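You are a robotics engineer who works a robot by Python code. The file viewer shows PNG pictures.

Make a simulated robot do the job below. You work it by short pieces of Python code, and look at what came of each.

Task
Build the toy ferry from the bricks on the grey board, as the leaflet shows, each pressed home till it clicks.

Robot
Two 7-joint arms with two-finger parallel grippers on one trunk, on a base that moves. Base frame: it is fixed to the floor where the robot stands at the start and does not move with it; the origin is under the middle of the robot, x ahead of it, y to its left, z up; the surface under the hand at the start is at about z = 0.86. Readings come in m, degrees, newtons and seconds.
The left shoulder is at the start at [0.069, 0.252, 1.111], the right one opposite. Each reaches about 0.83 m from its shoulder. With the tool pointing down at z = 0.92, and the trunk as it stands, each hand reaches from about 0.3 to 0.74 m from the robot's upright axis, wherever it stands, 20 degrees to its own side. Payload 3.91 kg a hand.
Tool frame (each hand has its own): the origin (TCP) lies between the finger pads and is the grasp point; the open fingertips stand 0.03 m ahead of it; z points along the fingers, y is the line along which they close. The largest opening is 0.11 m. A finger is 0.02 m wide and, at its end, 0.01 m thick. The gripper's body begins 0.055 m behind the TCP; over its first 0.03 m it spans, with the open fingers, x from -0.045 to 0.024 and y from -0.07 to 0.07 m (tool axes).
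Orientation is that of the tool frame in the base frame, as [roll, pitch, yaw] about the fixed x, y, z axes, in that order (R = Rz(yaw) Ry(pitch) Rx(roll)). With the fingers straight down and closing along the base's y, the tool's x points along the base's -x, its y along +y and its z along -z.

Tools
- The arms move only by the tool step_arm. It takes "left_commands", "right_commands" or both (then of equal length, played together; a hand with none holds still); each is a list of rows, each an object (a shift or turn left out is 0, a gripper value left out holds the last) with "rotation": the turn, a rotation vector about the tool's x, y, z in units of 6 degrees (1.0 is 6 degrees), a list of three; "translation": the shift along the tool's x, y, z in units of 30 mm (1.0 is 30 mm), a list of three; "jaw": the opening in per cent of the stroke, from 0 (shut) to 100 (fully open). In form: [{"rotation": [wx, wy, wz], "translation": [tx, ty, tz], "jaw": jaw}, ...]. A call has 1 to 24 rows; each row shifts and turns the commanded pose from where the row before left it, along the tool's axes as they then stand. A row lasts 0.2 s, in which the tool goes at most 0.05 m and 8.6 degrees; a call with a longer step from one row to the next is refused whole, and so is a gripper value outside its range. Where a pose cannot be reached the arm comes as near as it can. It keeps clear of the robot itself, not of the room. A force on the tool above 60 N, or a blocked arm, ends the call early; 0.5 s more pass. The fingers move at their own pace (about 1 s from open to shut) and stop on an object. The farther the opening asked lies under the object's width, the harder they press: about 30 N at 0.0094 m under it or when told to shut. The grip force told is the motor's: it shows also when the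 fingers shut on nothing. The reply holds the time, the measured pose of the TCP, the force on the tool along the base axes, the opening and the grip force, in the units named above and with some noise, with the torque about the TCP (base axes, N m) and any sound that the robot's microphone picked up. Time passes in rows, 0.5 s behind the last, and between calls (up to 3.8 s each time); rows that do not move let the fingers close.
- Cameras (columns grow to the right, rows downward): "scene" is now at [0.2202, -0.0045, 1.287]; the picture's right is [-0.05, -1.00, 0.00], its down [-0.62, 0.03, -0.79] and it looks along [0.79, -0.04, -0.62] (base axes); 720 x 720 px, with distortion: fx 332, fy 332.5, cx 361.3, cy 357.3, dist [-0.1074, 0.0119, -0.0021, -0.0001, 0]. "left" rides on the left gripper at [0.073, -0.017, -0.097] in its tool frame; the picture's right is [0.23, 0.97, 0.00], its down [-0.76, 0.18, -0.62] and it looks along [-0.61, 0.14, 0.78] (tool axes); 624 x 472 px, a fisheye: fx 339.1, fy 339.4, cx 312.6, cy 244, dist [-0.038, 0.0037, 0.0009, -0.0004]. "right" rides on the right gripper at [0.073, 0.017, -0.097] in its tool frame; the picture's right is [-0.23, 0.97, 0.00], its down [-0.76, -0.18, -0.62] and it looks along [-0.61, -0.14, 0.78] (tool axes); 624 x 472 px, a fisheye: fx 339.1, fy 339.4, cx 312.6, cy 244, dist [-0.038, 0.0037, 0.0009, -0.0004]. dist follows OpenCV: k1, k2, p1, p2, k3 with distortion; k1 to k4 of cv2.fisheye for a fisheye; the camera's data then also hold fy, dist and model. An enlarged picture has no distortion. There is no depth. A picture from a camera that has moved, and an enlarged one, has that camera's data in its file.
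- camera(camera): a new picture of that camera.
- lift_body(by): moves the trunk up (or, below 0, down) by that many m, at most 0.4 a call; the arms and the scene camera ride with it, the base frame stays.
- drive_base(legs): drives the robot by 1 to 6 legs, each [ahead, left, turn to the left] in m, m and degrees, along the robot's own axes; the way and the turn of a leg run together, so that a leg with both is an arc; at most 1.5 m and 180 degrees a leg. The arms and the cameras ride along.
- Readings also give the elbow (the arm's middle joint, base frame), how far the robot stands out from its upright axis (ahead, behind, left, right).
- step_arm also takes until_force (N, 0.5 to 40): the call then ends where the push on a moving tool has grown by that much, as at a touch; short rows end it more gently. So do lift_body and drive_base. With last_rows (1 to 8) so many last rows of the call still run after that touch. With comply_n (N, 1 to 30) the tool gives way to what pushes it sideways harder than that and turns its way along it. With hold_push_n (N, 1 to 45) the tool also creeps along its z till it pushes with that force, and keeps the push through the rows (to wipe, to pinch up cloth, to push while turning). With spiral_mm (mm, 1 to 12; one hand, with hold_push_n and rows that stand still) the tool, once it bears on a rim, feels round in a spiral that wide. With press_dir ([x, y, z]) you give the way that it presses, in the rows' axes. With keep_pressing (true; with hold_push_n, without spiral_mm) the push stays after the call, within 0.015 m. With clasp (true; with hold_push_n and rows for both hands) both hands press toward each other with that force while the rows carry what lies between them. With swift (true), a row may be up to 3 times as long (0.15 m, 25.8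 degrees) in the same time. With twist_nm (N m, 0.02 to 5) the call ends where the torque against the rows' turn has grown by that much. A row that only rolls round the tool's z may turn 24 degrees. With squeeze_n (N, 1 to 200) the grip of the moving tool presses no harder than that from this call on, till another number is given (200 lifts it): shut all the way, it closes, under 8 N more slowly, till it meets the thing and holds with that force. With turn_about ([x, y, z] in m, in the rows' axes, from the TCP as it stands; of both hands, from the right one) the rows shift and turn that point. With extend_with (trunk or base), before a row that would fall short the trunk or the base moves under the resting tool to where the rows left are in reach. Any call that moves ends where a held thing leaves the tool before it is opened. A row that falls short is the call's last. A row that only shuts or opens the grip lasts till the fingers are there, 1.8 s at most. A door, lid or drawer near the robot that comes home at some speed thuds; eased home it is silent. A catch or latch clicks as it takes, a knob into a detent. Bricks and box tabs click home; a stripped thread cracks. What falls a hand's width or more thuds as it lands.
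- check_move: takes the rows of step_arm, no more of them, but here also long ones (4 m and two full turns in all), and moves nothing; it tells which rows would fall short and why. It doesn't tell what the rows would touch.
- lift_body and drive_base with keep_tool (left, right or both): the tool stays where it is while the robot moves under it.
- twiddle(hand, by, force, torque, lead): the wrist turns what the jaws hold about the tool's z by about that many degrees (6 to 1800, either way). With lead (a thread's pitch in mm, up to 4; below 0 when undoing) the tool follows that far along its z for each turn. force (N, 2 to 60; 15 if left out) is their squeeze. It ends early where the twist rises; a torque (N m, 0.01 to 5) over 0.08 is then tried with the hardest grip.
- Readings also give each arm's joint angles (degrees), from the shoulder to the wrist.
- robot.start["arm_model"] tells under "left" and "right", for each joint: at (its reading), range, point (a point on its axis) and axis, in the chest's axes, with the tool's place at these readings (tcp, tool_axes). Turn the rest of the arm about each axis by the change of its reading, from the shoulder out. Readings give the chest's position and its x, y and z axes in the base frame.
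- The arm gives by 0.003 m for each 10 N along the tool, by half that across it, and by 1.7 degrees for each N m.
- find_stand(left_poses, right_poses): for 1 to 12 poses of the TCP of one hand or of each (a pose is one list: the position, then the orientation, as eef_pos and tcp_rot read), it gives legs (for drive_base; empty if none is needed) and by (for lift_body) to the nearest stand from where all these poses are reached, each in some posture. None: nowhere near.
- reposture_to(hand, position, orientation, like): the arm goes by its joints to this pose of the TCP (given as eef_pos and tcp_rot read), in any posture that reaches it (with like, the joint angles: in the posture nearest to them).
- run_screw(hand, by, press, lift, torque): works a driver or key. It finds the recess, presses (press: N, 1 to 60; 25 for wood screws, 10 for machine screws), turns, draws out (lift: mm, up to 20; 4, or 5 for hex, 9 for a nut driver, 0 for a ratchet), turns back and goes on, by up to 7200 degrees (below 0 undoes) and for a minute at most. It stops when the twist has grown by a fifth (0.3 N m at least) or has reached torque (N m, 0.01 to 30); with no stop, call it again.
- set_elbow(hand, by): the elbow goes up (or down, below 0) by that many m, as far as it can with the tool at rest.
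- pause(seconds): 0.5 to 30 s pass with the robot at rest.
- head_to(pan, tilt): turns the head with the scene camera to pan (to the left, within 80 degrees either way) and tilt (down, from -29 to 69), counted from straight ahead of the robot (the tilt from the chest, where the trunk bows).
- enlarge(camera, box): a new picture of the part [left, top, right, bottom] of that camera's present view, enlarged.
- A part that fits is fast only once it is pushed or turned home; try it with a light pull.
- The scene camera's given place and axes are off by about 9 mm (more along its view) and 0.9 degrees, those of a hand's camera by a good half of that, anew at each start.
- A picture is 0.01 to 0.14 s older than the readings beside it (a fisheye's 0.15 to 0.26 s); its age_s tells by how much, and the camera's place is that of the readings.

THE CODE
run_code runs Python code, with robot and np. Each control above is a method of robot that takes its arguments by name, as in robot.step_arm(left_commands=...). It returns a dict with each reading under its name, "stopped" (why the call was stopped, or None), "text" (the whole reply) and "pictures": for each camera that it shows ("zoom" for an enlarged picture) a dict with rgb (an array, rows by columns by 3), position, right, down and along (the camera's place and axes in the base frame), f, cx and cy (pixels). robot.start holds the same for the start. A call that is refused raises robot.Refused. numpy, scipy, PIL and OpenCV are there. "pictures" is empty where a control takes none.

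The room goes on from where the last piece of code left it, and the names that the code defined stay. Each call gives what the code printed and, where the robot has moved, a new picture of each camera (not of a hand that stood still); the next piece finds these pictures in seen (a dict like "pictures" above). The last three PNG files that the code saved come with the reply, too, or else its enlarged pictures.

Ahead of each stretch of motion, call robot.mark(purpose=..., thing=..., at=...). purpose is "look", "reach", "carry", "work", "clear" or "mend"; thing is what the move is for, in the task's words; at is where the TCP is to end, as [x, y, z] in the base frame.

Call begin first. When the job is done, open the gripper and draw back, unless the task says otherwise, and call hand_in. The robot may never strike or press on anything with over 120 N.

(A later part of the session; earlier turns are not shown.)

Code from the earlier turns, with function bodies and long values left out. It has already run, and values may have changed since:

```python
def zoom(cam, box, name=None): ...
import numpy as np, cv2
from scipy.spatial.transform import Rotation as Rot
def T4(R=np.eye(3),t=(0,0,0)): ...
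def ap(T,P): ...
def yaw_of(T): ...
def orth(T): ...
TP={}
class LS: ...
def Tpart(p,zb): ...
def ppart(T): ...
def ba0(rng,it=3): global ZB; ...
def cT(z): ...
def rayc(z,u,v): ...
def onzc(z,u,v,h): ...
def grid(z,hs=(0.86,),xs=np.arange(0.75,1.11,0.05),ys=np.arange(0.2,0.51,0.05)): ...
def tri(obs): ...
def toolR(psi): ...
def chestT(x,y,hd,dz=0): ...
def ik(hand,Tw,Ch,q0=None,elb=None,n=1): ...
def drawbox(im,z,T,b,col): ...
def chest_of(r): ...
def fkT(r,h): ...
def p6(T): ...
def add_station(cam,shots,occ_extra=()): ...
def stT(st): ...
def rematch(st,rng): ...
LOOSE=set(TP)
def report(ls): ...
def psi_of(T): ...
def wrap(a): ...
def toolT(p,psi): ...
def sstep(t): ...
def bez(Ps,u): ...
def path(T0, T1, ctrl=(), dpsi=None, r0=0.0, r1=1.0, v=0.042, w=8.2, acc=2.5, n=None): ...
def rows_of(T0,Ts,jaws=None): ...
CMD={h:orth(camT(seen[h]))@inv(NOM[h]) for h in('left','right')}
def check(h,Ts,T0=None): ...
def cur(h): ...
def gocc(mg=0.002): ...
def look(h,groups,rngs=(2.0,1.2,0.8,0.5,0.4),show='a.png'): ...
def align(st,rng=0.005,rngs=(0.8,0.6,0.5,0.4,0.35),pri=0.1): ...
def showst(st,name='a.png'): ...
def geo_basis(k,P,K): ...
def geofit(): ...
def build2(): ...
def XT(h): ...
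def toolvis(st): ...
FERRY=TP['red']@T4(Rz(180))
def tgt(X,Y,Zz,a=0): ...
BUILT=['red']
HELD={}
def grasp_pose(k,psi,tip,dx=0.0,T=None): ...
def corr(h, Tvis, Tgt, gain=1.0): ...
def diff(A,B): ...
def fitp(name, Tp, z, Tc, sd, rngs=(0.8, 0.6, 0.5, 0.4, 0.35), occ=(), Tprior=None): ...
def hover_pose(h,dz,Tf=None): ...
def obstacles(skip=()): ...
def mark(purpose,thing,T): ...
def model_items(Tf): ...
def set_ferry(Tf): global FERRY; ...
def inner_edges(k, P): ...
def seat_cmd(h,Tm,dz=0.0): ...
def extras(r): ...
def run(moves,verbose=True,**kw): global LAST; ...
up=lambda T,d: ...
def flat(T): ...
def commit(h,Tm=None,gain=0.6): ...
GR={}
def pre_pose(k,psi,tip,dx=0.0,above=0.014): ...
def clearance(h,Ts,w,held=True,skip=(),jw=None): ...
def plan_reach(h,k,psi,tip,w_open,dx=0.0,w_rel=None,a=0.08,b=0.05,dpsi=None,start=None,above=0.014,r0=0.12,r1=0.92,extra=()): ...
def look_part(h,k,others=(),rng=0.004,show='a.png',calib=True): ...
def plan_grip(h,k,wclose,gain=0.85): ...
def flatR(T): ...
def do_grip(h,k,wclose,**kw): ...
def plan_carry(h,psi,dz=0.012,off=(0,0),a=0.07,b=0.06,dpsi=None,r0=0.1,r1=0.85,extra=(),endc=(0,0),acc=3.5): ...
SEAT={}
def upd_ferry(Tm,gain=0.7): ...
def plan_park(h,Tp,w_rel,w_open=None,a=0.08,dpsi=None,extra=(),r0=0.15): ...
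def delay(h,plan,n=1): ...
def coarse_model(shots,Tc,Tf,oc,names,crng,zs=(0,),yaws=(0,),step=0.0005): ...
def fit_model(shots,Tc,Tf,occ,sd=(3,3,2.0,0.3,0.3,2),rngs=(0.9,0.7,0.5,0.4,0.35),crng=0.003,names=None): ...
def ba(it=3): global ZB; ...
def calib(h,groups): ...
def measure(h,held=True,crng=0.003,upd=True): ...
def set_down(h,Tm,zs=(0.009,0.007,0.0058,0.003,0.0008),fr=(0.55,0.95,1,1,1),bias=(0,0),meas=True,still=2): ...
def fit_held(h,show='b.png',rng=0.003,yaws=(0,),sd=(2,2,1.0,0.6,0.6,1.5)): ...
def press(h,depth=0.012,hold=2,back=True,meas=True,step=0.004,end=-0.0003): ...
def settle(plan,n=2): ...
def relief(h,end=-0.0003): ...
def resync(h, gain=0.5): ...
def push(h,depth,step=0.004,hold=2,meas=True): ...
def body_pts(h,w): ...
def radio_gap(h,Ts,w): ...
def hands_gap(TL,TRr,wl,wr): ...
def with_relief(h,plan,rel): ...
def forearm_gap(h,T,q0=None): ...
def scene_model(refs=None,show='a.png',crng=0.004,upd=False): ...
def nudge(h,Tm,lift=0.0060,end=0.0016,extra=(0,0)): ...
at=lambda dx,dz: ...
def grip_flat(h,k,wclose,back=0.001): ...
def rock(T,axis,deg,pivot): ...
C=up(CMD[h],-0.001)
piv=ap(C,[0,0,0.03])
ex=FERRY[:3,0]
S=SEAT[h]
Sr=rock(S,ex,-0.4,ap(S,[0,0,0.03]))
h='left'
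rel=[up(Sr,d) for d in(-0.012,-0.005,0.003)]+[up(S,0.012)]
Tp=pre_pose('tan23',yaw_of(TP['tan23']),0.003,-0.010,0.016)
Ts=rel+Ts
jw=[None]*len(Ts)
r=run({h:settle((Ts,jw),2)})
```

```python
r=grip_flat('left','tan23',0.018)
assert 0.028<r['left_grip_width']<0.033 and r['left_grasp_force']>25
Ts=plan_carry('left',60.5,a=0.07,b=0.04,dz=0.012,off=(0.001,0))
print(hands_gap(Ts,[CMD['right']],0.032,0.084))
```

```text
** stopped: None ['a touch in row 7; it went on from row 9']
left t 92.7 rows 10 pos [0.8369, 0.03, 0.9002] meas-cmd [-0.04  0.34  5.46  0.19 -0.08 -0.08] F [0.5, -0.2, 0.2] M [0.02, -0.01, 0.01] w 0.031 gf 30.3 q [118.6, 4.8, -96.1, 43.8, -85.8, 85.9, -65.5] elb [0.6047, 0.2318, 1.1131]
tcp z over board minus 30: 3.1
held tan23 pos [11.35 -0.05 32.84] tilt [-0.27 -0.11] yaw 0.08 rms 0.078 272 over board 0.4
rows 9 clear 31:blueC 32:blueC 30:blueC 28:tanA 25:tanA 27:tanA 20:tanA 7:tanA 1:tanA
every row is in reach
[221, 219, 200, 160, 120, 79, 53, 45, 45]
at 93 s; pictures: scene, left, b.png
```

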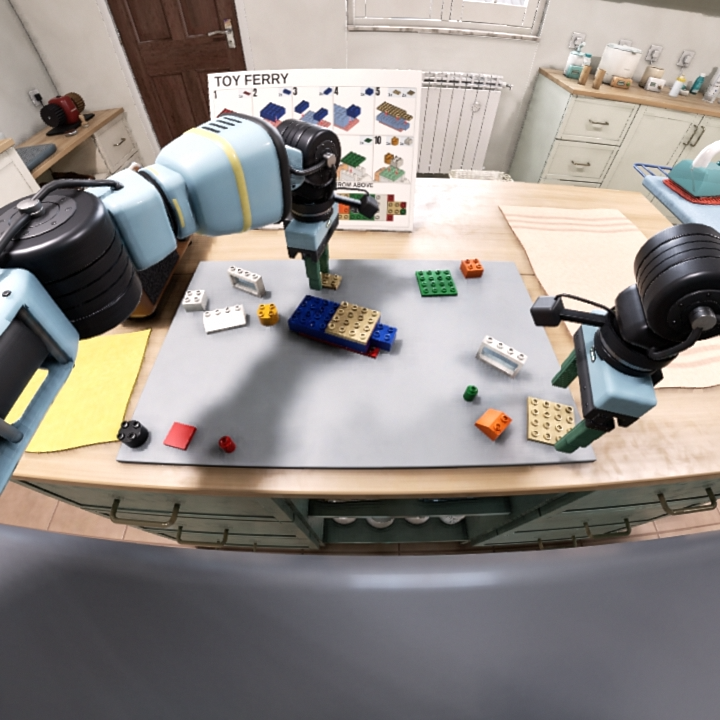

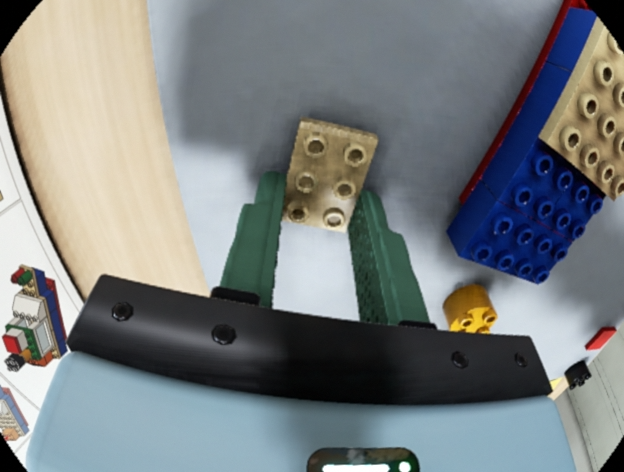

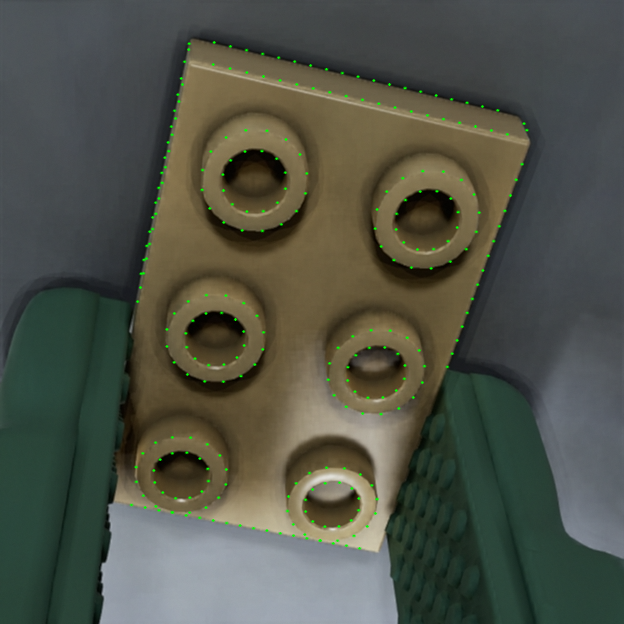

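```python
Ts=plan_carry('left',60.5,a=0.07,b=0.045,dz=0.011,off=(0.002,0),endc=(0.008,0))
mark('carry','tan 2x3 plate (step 5)',hover_pose('left',0))
r=run({'left':settle((Ts,None),3)})
Tm=measure('left')
```

```text
rows 10 clear 31:blueC 32:blueC 31:blueC 29:blueC 27:tanA 27:tanA 27:tanA 18:tanA 5:tanA 2:tanA
every row is in reach
left t 95.4 rows 13 pos [0.6816, -0.0558, 0.9376] meas-cmd [1.28 0.05 0.42 0.14 0.04 0.29] F [0.5, -0.3, -0.1] M [-0.01, 0.04, 0.02] w 0.031 gf 30.0 q [122.9, 6.5, -94.0, 80.2, -85.2, 87.5, -37.4] elb [0.6045, 0.2436, 1.1386]
held tan23 pos [11.38 -0.12 32.79] tilt [-0.26 -0.01] yaw 0.07 rms 0.078 272 over board 35.4
model coarse [-1.   0.5  0.   0. ] fit d [-1.41  0.25 -0.64  0.05  0.04 -0.05] rms 0.088 N 262 
model coarse [0. 0. 0. 0.] fit d [-0.05 -0.03  0.15  0.04  0.09  0.03] rms 0.094 N 256 
>> held vs seat (ferry axes): mm [ 3.6   0.35 10.43] tilt [-0.37  0.2 ] yaw 0.46 | tool-cmd [ 0.38 -0.27 -1.33  0.06  0.08  0.43]
at 95 s; pictures: scene, left, a.png
```

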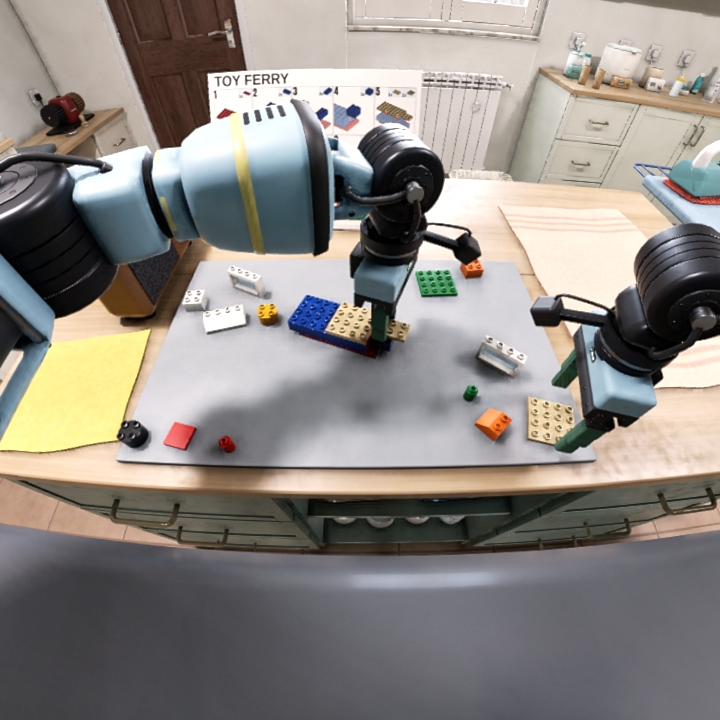

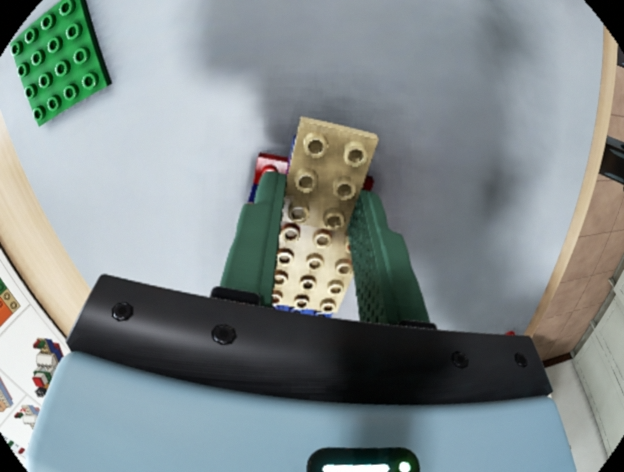

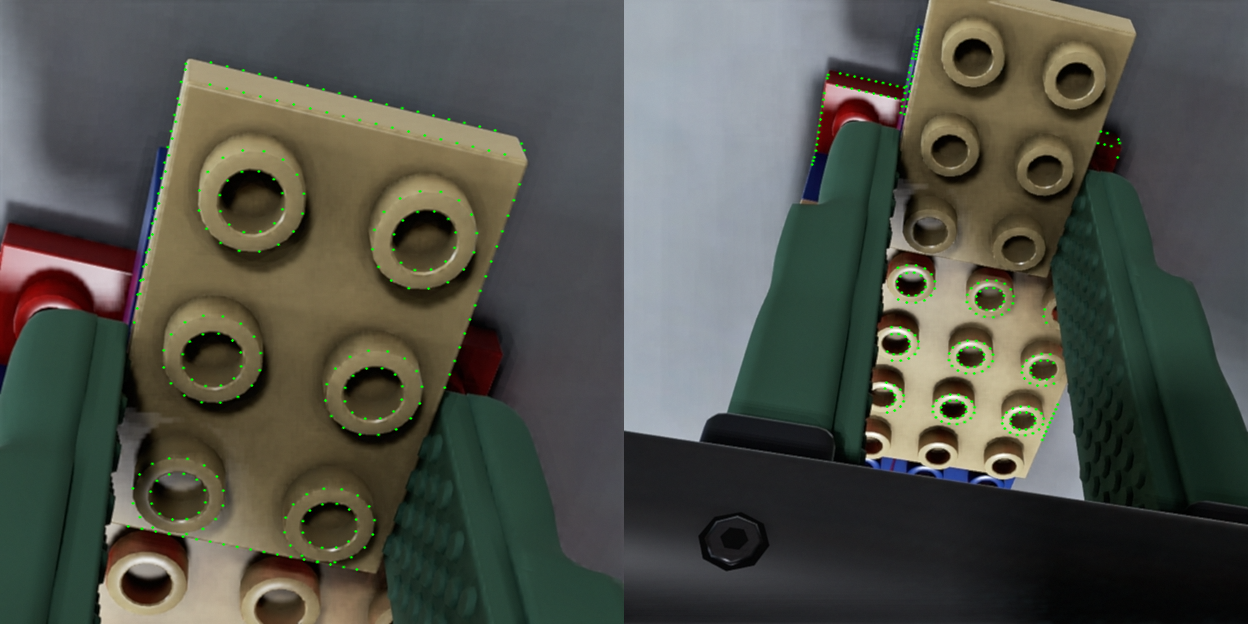

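```python
resync('left',0.5)
Tm=set_down('left',Tm,zs=(0.008,0.0062,0.0056,0.003,0.0014),fr=(0.55,0.92,1,1,1))
```

```text
left t 96.9 rows 7 pos [0.6821, -0.053, 0.9304] meas-cmd [ 0.14 -0.13  2.6  -0.2  -0.15  0.17] F [0.9, 0.4, 4.2] M [-0.02, -0.04, 0.02] w 0.031 gf 30.6 q [122.4, 7.3, -94.4, 81.1, -86.2, 86.7, -37.6] elb [0.6036, 0.2475, 1.1365]
held tan23 pos [11.38 -0.1  32.84] tilt [-0.38 -0.06] yaw 0.08 rms 0.077 272 over board 29.7
model coarse [-1.  0.  0.  0.] fit d [-1.08 -0.05  0.2  -0.14  0.06 -0.23] rms 0.078 N 235 
model coarse [0. 0. 0. 0.] fit d [ 0.03  0.01  0.18  0.08  0.05 -0.03] rms 0.09 N 223 
>> held vs seat (ferry axes): mm [0.54 0.31 3.85] tilt [-0.36 -0.45] yaw 0.25 | tool-cmd [-0.1   0.1   2.44 -0.37 -0.1   0.36]
at 97 s; pictures: scene, left, a.png
```

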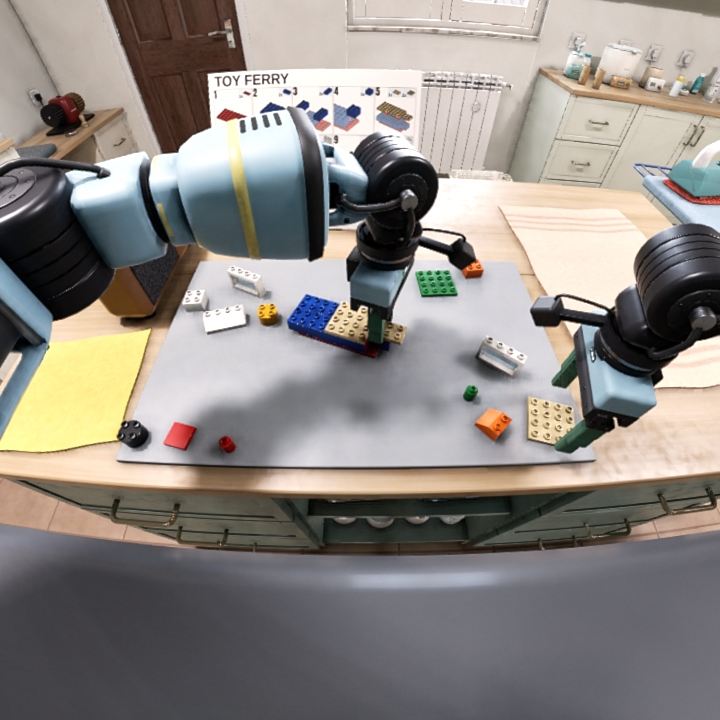

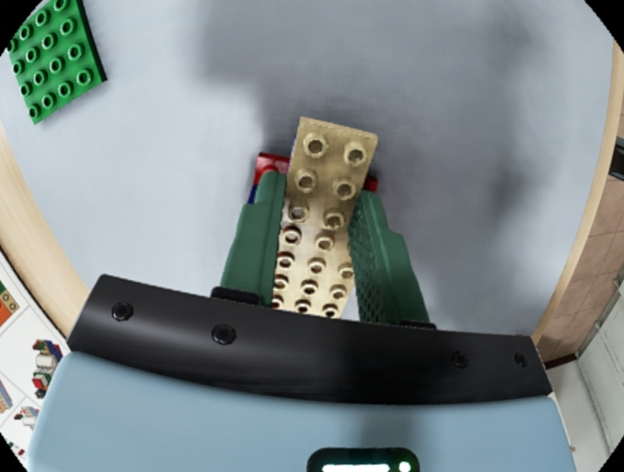

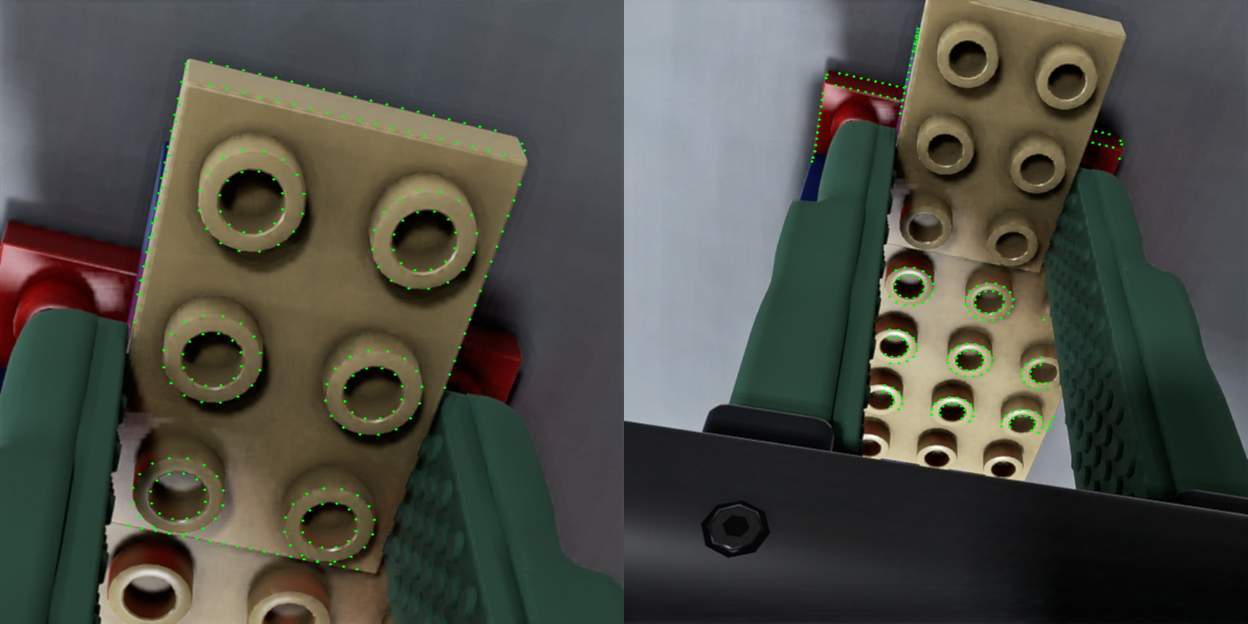

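```python
mark('work','tan 2x3 plate (step 5)',SEAT['left'])
Tm=push('left',0.008,step=0.0035)
```

```text
** stopped: None ['heard: click']
left t 98.0 rows 5 pos [0.6837, -0.0526, 0.9271] meas-cmd [ 1.74  0.27  8.7  -0.24 -0.23  0.17] F [2.1, 1.0, 16.5] M [0.09, 0.05, 0.0] w 0.031 gf 30.4 q [122.1, 7.2, -94.6, 81.0, -86.6, 86.4, -37.6] elb [0.6047, 0.2483, 1.1353]
mean force [1.69, 0.42, 16.83]
held tan23 pos [11.39 -0.12 32.72] tilt [-0.28 -0.06] yaw 0.1 rms 0.077 273 over board 26.5
model coarse [0.  0.5 0.  0. ] fit d [-0.05  0.48  0.03 -0.06 -0.08 -0.08] rms 0.079 N 227 
model coarse [0. 0. 0. 0.] fit d [ 0.01 -0.01  0.15  0.08  0.07  0.  ] rms 0.085 N 217 
>> held vs seat (ferry axes): mm [0.59 0.3  0.7 ] tilt [-0.1  -0.58] yaw 0.24 | tool-cmd [-0.   -0.39  8.53 -0.43 -0.31  0.4 ]
at 98 s; pictures: scene, left, a.png
```

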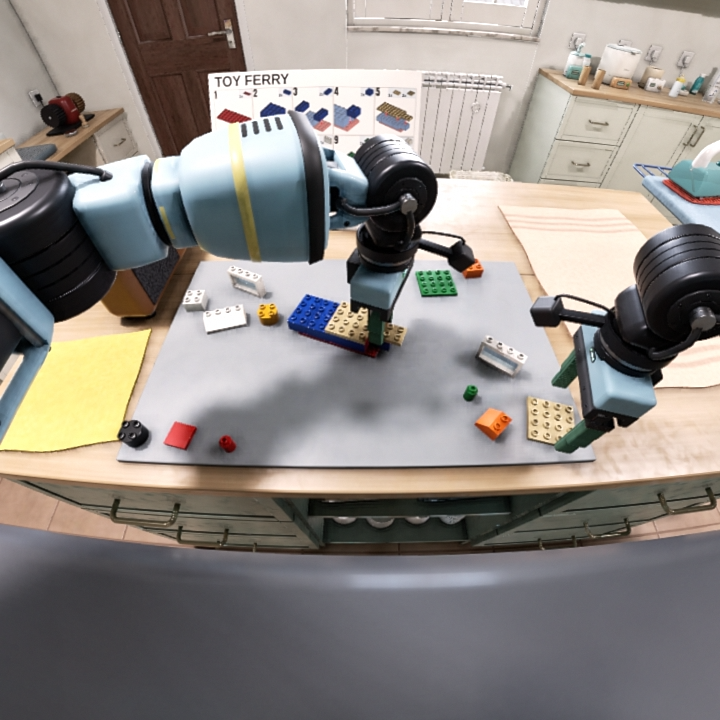

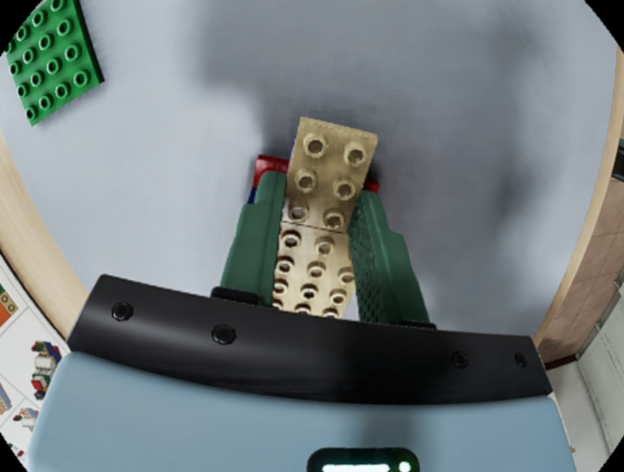

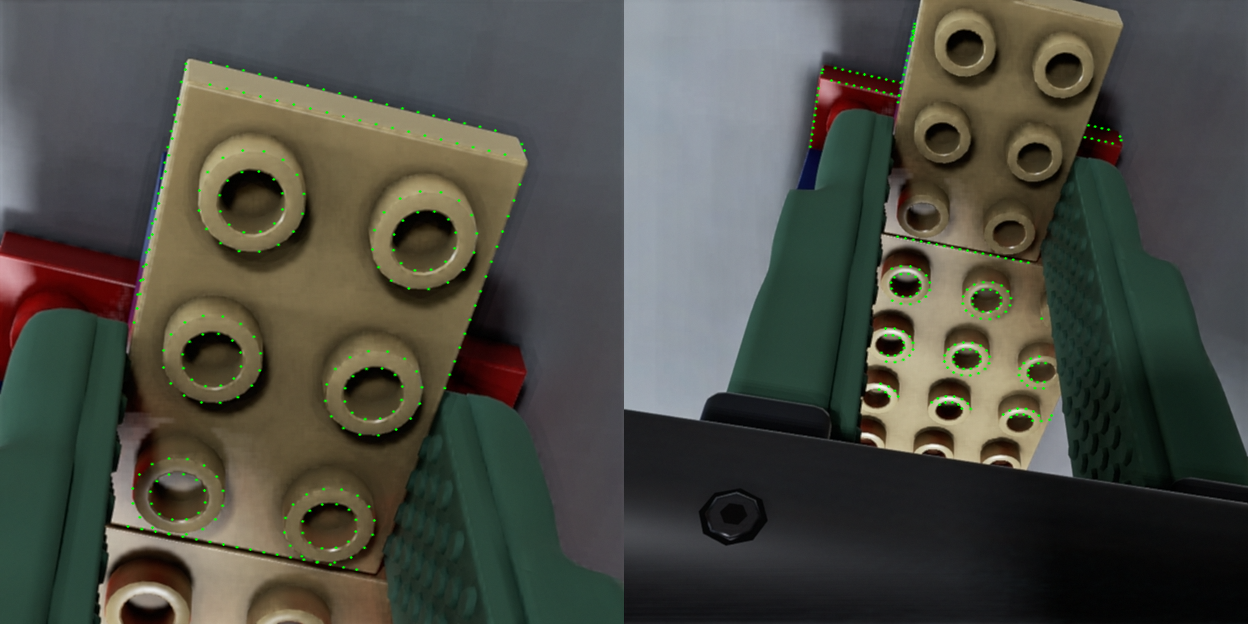

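```python
def plan_park(h,Tp,w_rel,w_open=None,a=0.08,dpsi=None,extra=(),r0=0.15):
    rel=relief(h); T0=rel[-1] if rel else CMD[h]
    Ts=path(T0,Tp,ctrl=[T0[:3,3]+[0,0,a*0.6],T0[:3,3]+[0,0,a],*extra],dpsi=dpsi,r0=r0)
    jw=[None]*len(Ts)
    if w_open is not None: jw[min(4,len(Ts)-1)]=w_open
    Ts=rel+[T0]+Ts; jw=[None]*len(rel)+[w_rel]+jw
    print('rows',len(Ts),'clear',clearance(h,Ts,w_rel,held=False,jw=jw)); print(check(h,Ts)); return Ts,jw
commit('left')
pl=plan_park('left',toolT([0.705,0.25,0.965],8.5),0.041,0.082,a=0.07)
print(radio_gap('left',pl[0],0.082))
mark('clear','tan 2x3 plate (step 5)',pl[0][-1])
r=run({'left':pl})
scene_model([['yellow','slopeW'],['green']],show='c.png',upd=True)
mark('reach','second tan 4x4 plate (step 5)',grasp_pose('tanB',*GR['tanB']))
look_part('right','tanB',calib=False)
r=grip_flat('right','tanB',0.05,back=0.0016)
```

```text
rows 14 clear 2:tanA 2:tanA 2:tanA 2:tanA 5:tanA 27:tanA 40:tanA 43:tanA 46:tanA 47:blueC 49:blueC 50:slopeW 47:slopeW 45:slopeW
every row is in reach
[332, 332, 332, 332, 326, 291, 250, 211, 176, 142, 107, 73, 53, 48]
left t 101.5 rows 14 pos [0.7059, 0.2501, 0.966] meas-cmd [ 0.9   0.1   1.   -0.2  -0.03 -0.2 ] F [-0.5, 0.5, -1.1] M [0.01, 0.0, 0.01] w 0.0813 gf 0.1 q [125.8, 54.2, -92.2, 105.8, -84.9, 92.2, -112.2] elb [0.5252, 0.5017, 1.1413]
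coarse [ 0.1 -0.1  0.1  0.1  0.1  0.1] [('yellow', 0.0), ('slopeW', 0.0), ('green', 0.0)]
free station offset [-0.11 -0.06  0.23  0.09  0.17 -0.01] [('yellow', 0.11), ('slopeW', 0.1), ('green', 0.06)]
model coarse [0.  0.5 0.  0. ] fit d [ 0.04  0.21  0.16  0.1  -0.07 -0.22] rms 0.085 N 2109 
part tanB seen-map [ 1.27  0.82 -0.64 -0.08 -0.02 -0.18] rms 0.055 651 | tool-cmd [ 1.19 -0.05 -1.09  0.03 -0.13 -0.19]
** stopped: None ['a touch in row 7; it went on from row 9']
right t 104.4 rows 10 pos [0.5149, -0.2573, 0.9022] meas-cmd [-0.65 -0.48  6.46 -0.05  0.13 -0.16] F [-0.7, 0.3, -0.8] M [-0.02, -0.04, -0.05] w 0.0627 gf 29.5 q [124.9, 60.5, -101.8, 132.4, -91.9, 83.4, -2.7] elb [0.3553, -0.518, 1.1285]
tcp z over board minus 30: 4.3
held tanB pos [ 1.000e-02 -3.600e-01  3.394e+01] tilt [ 0.15 -0.1 ] yaw -0.04 rms 0.059 598 over board 0.3
at 104 s; pictures: scene, right, left, c.png, a.png, b.png
```

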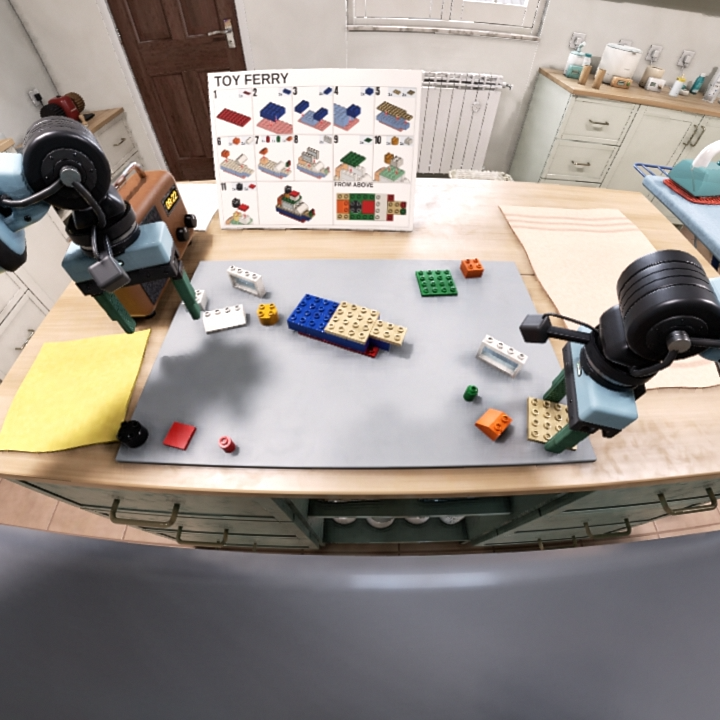

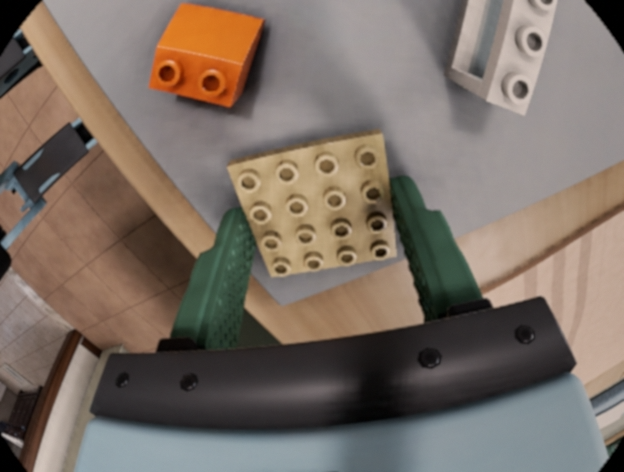

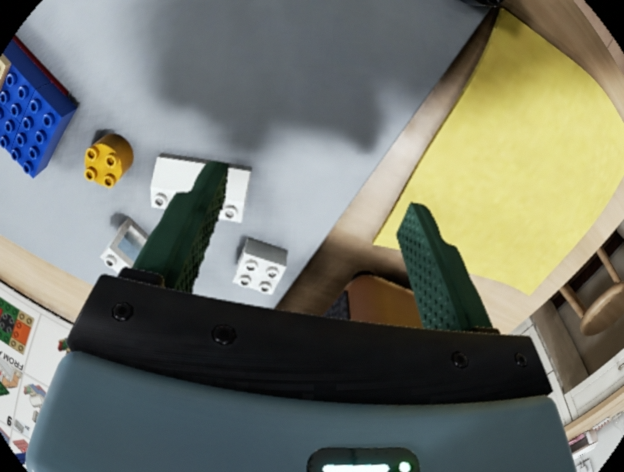

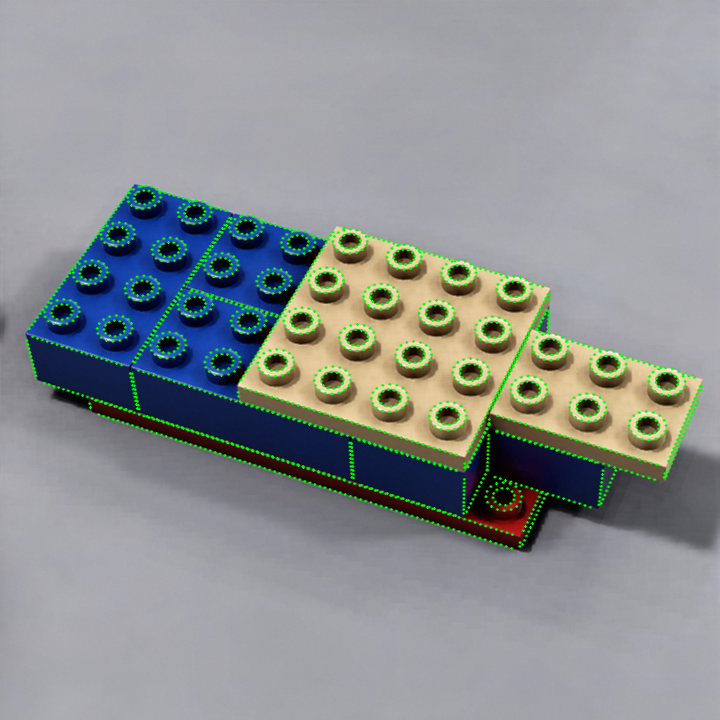

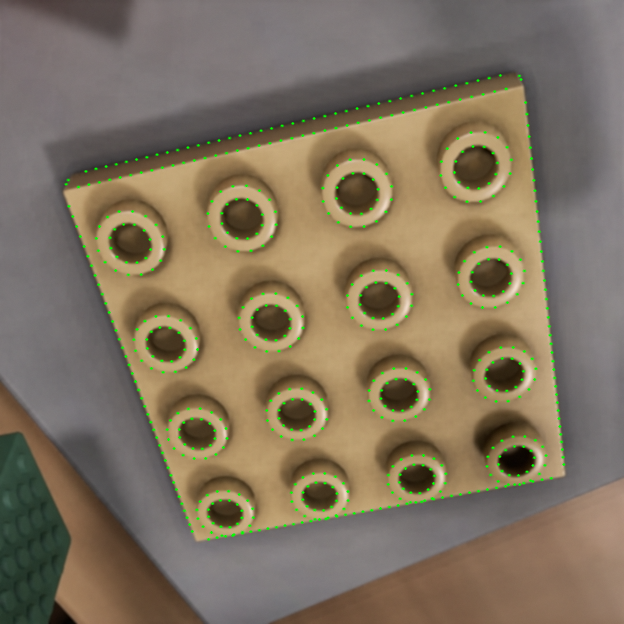

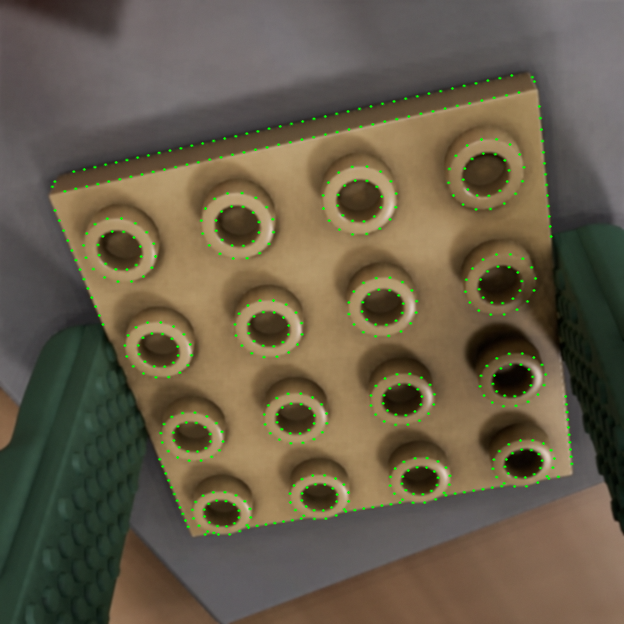

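```python
Ts=plan_carry('right',-119.5,a=0.12,b=0.05,dz=0.011,off=(-0.002,0),endc=(-0.008,0))
print(hands_gap([CMD['left']],Ts,0.082,0.063))
mark('carry','second tan 4x4 plate (step 5)',hover_pose('right',0))
r=run({'right':settle((Ts,None),3)})
Tm=measure('right')
```

```text
rows 15 clear 25:slopeO 24:slopeO 22:slopeO 26:winR 34:winR 40:winR 46:winR 50:winR 48:tan23 45:tanA 39:tanA 31:tanA 19:tanA 6:tanA 1:tanA
every row is in reach
[351, 350, 342, 315, 285, 255, 224, 190, 159, 131, 105, 80, 67, 65, 65]
right t 108.1 rows 18 pos [0.7371, 0.042, 0.9386] meas-cmd [ 0.03 -1.26  0.38  0.17 -0.1  -0.2 ] F [-0.4, 0.6, 0.0] M [-0.02, 0.01, 0.0] w 0.0627 gf 30.1 q [123.4, -7.1, -95.8, 56.4, -82.4, 87.2, -5.2] elb [0.5374, -0.193, 1.1399]
held tanB pos [-0.05 -0.29 33.96] tilt [ 0.32 -0.11] yaw -0.12 rms 0.063 601 over board 37.5
model coarse [-0.5  1.   1.5  0. ] fit d [-0.11  1.28  1.12  0.27 -0.17 -0.05] rms 0.098 N 466 
model coarse [0. 0. 0. 0.] fit d [-0.1  -0.    0.17 -0.04  0.16 -0.13] rms 0.06 N 466 
>> held vs seat (ferry axes): mm [-0.82  0.56 10.66] tilt [-0.06  0.11] yaw -0.1 | tool-cmd [ 1.01 -1.67  0.96  0.21 -0.13 -0.36]
at 108 s; pictures: scene, right, a.png
```

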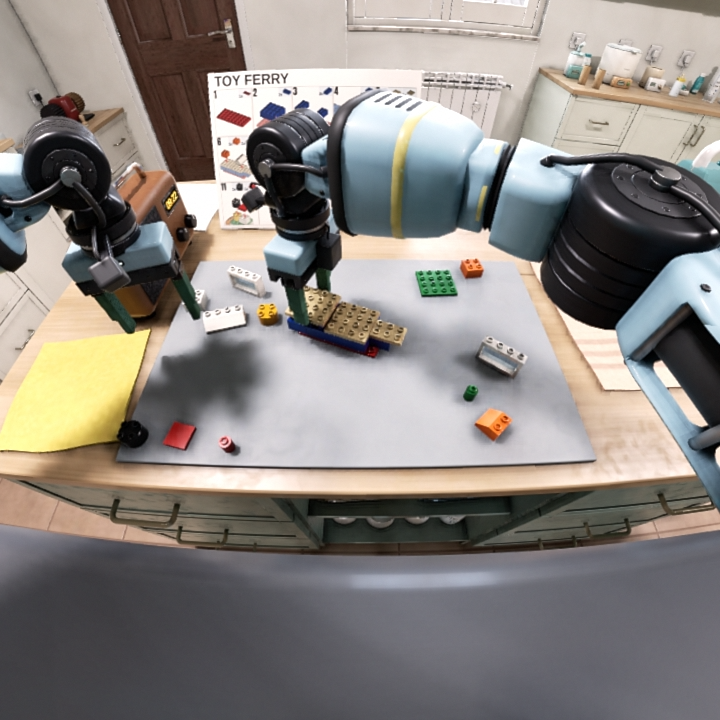

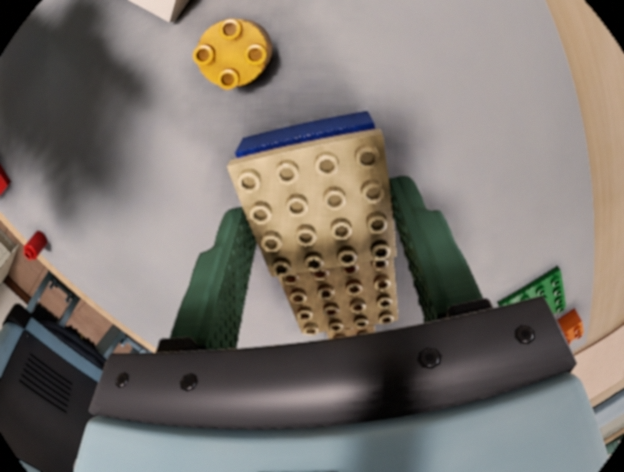

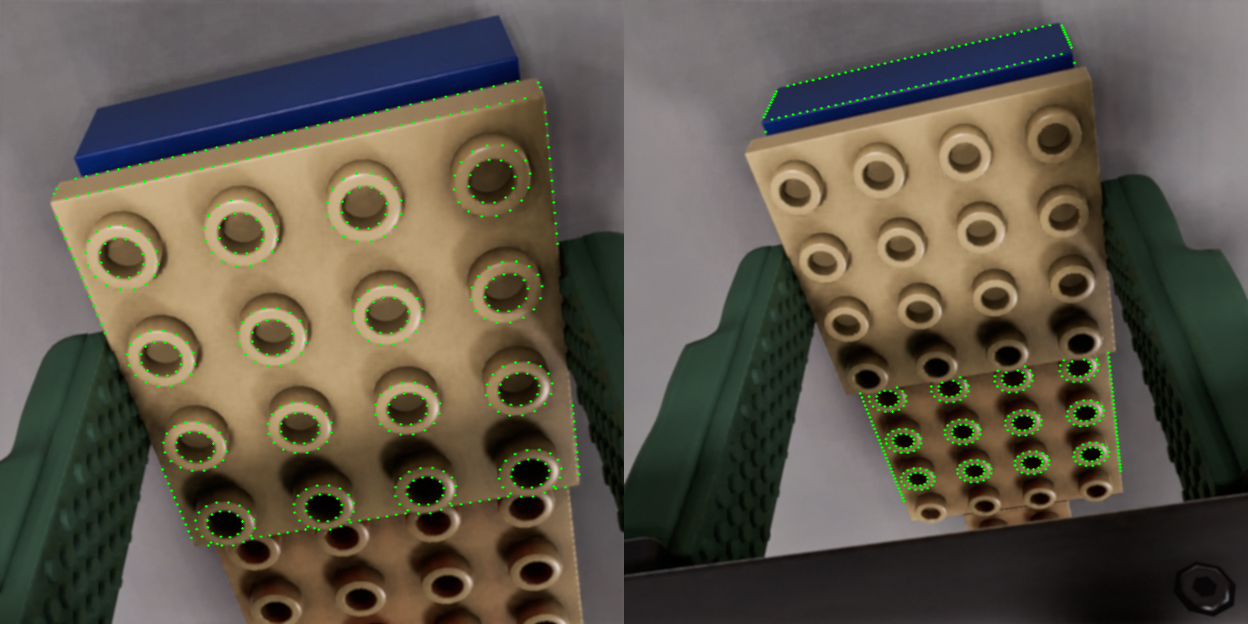

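```python
resync('right',0.5)
Tm=set_down('right',Tm,zs=(0.008,0.0058,0.0025,-0.001,-0.003),fr=(0.7,1,1,1,1),bias=(-0.0001,0))
```

```text
right t 109.6 rows 7 pos [0.7351, 0.0406, 0.9308] meas-cmd [-1.18 -1.5   5.9  -0.06 -0.08 -0.34] F [-1.0, -2.8, 14.7] M [-0.15, 0.07, 0.01] w 0.0627 gf 29.9 q [122.7, -7.2, -96.3, 56.4, -82.9, 86.6, -5.1] elb [0.5345, -0.193, 1.1348]
held tanB pos [-0.08 -0.27 33.96] tilt [ 0.39 -0.08] yaw -0.12 rms 0.066 601 over board 28.7
model coarse [-1.5 -1.   0.   0. ] fit d [-1.35 -0.82 -0.37  0.14  0.19 -0.14] rms 0.15 N 445   <<< POOR FIT
model coarse [0. 0. 0. 0.] fit d [-0.18  0.02  0.27 -0.05  0.01 -0.11] rms 0.094 N 430 
>> held vs seat (ferry axes): mm [-0.16 -0.01  3.08] tilt [-0.43 -0.03] yaw 0.04 | tool-cmd [ 0.73  0.97  5.49  0.07  0.04 -0.44]
at 110 s; pictures: scene, right, a.png
```

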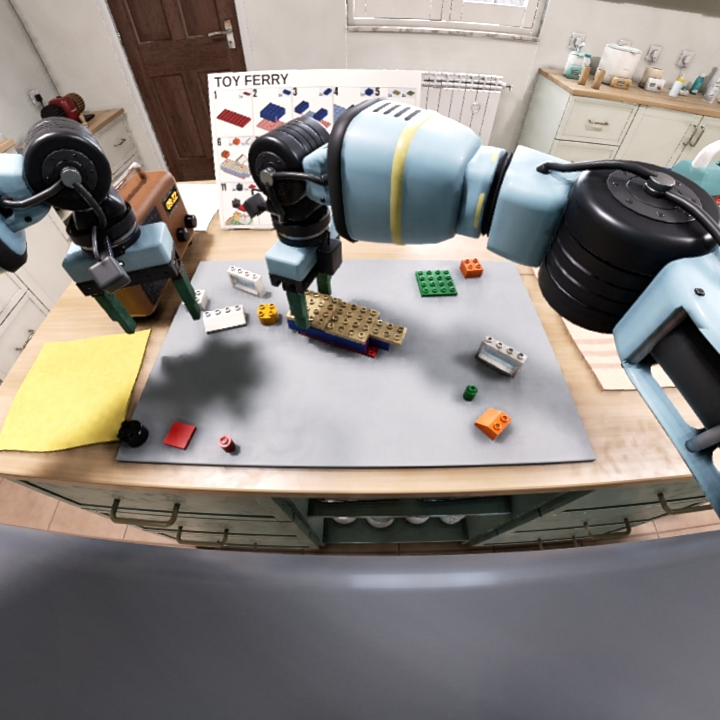

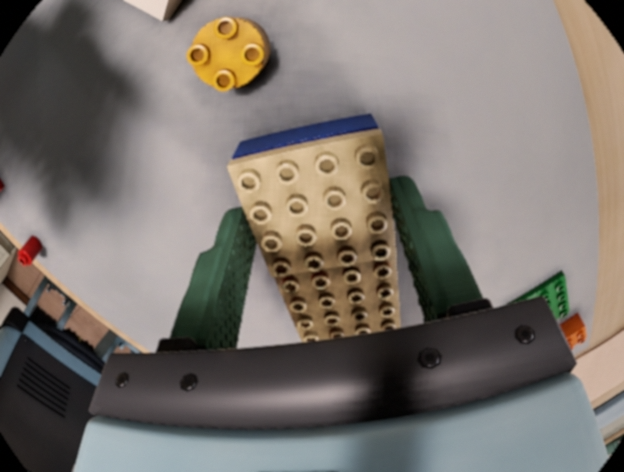

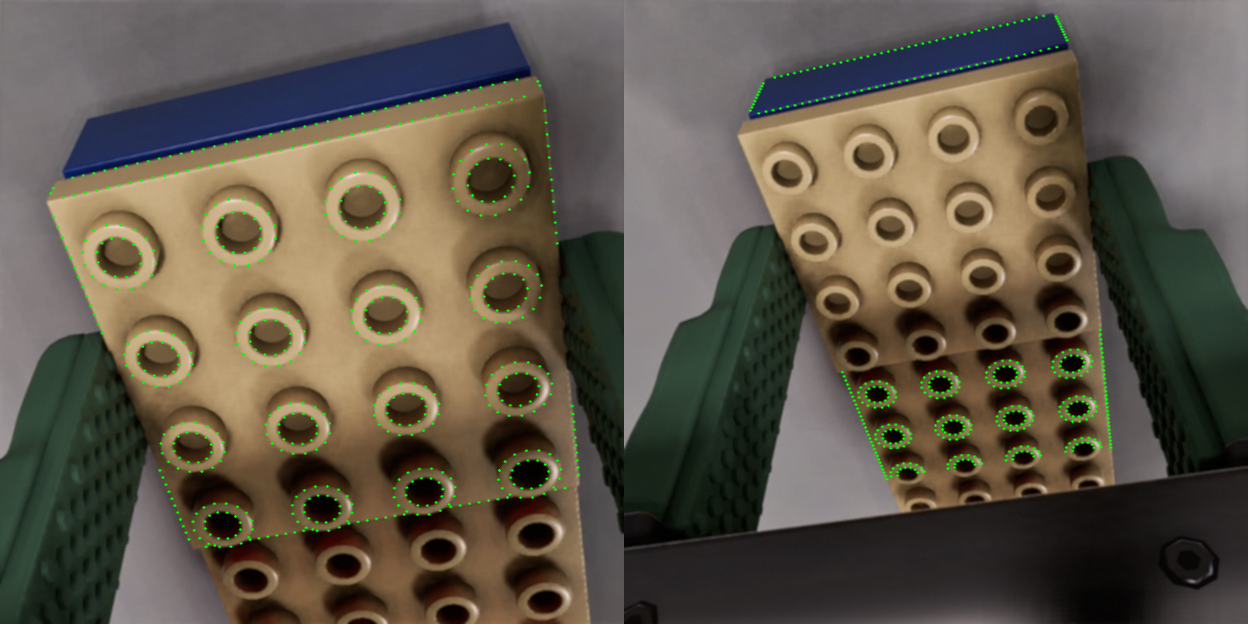

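```python
h='right'; S=SEAT[h]
mark('work','second tan 4x4 plate (step 5)',up(S,0.0087))
Ts=[up(S,0.0025),up(S,0.0025),up(S,0.011),up(S,0.018),up(S,0.018)]; jw=[None,0.071,None,None,0.038]
zs=[0.012,0.006,0.0,-0.006,-0.011,-0.0155,-0.0155,-0.0155]
Ts+=[up(S,d) for d in zs]; jw+=[None]*len(zs)
r=run({h:(Ts,jw)}); print(r.get('right_mean force'))
z=zoom('scene',[275,270,385,360],'a.png')
```

```text
** stopped: None ['heard: click']
right t 113.3 rows 13 pos [0.7364, 0.0431, 0.9358] meas-cmd [ 0.12  1.   23.4   0.33 -0.41  0.06] F [0.9, 0.7, 46.5] M [-0.15, 0.25, 0.03] w 0.0375 gf 0.1 q [122.9, -7.3, -95.8, 56.0, -83.1, 86.7, -5.6] elb [0.5368, -0.1938, 1.1371]
[1.02, -0.18, 47.38]
at 113 s; pictures: scene, right, a.png
```

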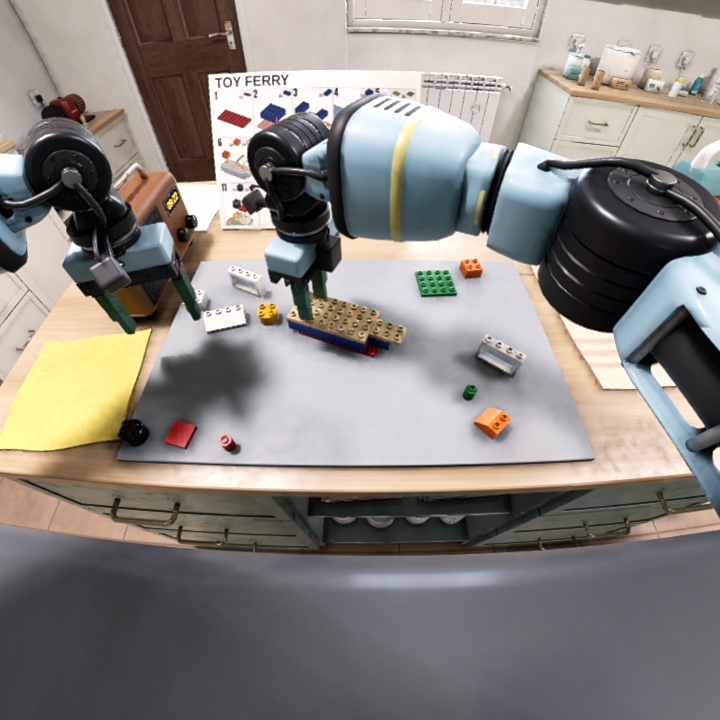

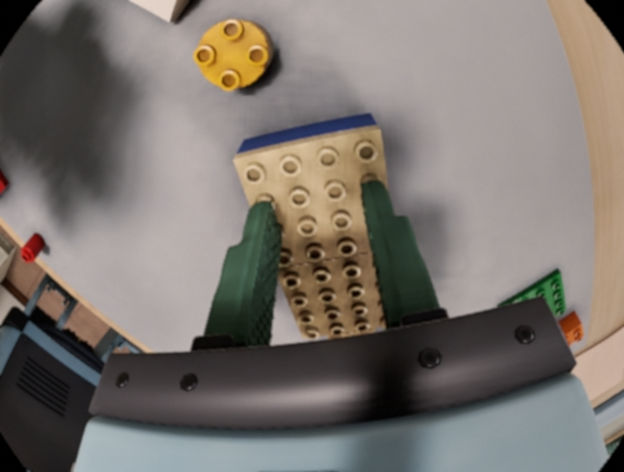

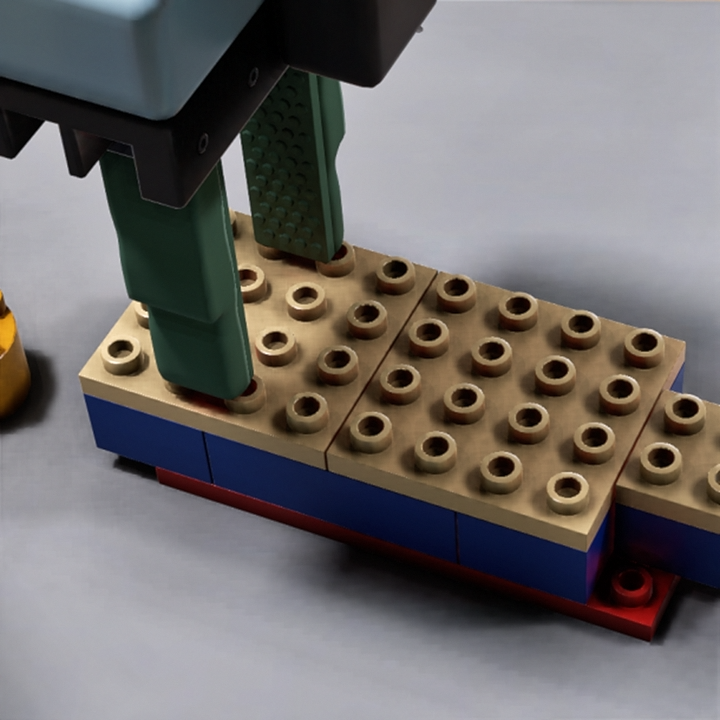

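```python
commit('right'); h='right'
rel=[up(S,d) for d in(-0.010,-0.003,0.004,0.012)]
Tp=pre_pose('orange',yaw_of(TP['orange'])-90,0.010,-0.004)
Ts=rel+path(rel[-1],Tp,ctrl=[rel[-1][:3,3]+[0,0,0.04],Tp[:3,3]+[0,0,0.06]],r0=0.1,r1=0.9); jw=[None]*len(Ts); jw[6]=0.05
print(clearance(h,Ts,0.038,held=False,jw=jw),check(h,Ts)); pr=(Ts,jw)
pl=plan_reach('left','slopeW',wrap(yaw_of(TP['slopeW'])+180),0.0065,0.075,dx=-0.003,b=0.03)
pl[1][-2]=0.075
pl=delay('left',pl,8)
print(hands_gap(pl[0],pr[0],0.08,0.05),radio_gap('left',pl[0],0.08))
mark('reach','white slope (step 6)',grasp_pose('slopeW',*GR['slopeW']))
r=run({'left':settle(pl,4),'right':settle(pr,2)})
look_part('right','orange',[['green']],show='b.png'); resync('right',0.5)
look_part('left','slopeW',[['yellow'],['white22']]); resync('left',0.5)
```

```text
0:blueA 0:blueA 0:blueA 0:tanB 7:tanB 15:tanB 25:tanA 34:tanA 40:tanA 56:tanA 64:green 52:orange 36:orange 23:orange 16:orange every row is in reach
rows 5 clear 44:slopeW 42:slopeW 35:slopeW 21:slopeW 15:slopeW
every row is in reach
[66, 66, 65, 65, 69, 88, 121, 154, 181, 196, 202, 226, 261, 278, 280] [48, 48, 48, 48, 48, 48, 48, 48, 48, 50, 56, 65, 65]
left t 116.9 rows 17 pos [0.7583, 0.1896, 0.9366] meas-cmd [ 0.67  0.96  1.42 -0.11  0.08 -0.17] F [1.3, 0.1, -0.5] M [0.01, -0.04, 0.0] w 0.0746 gf 0.1 q [122.0, 40.5, -92.4, 90.6, -87.5, 89.6, -113.6] elb [0.5704, 0.4353, 1.1264]
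right t 116.9 rows 17 pos [0.8284, -0.2537, 0.934] meas-cmd [ 0.6   0.09 -1.18 -0.3   0.3   0.05] F [-0.1, 0.9, 0.2] M [-0.01, -0.01, 0.01] w 0.0496 gf 0.1 q [121.8, 13.2, -96.3, 37.7, -84.0, 89.2, -74.3] elb [0.5271, -0.3122, 1.1256]
part orange seen-map [-0.24  1.02  0.72  0.02 -0.05 -0.11] rms 0.075 255 | tool-cmd [ 0.47  0.82 -1.18 -0.11  0.2  -0.02]
coarse [ 0.3  0.4  0.3 -0.1  0.1 -0.2] [('orange', 0.0), ('green', 0.0)]
free station offset [ 0.75  0.25  0.64 -0.77 -1.47 -2.44] [('orange', 0.07), ('green', 0.08)]
part slopeW seen-map [-0.16 -0.18  0.52  0.02 -0.01  0.23] rms 0.097 260 | tool-cmd [ 0.19  0.9   0.92 -0.2   0.17 -0.02]
coarse [ 0.1 -0.   0.4  0.5 -0.1 -1. ] [('slopeW', 0.3), ('yellow', 0.2), ('white22', 0.1)]
free station offset [ 0.07  0.19  0.46  1.79 -0.34 -0.37] [('slopeW', 0.09), ('yellow', 0.11), ('white22', 0.04)]
at 117 s; pictures: scene, right, left, b.png, a.png
```

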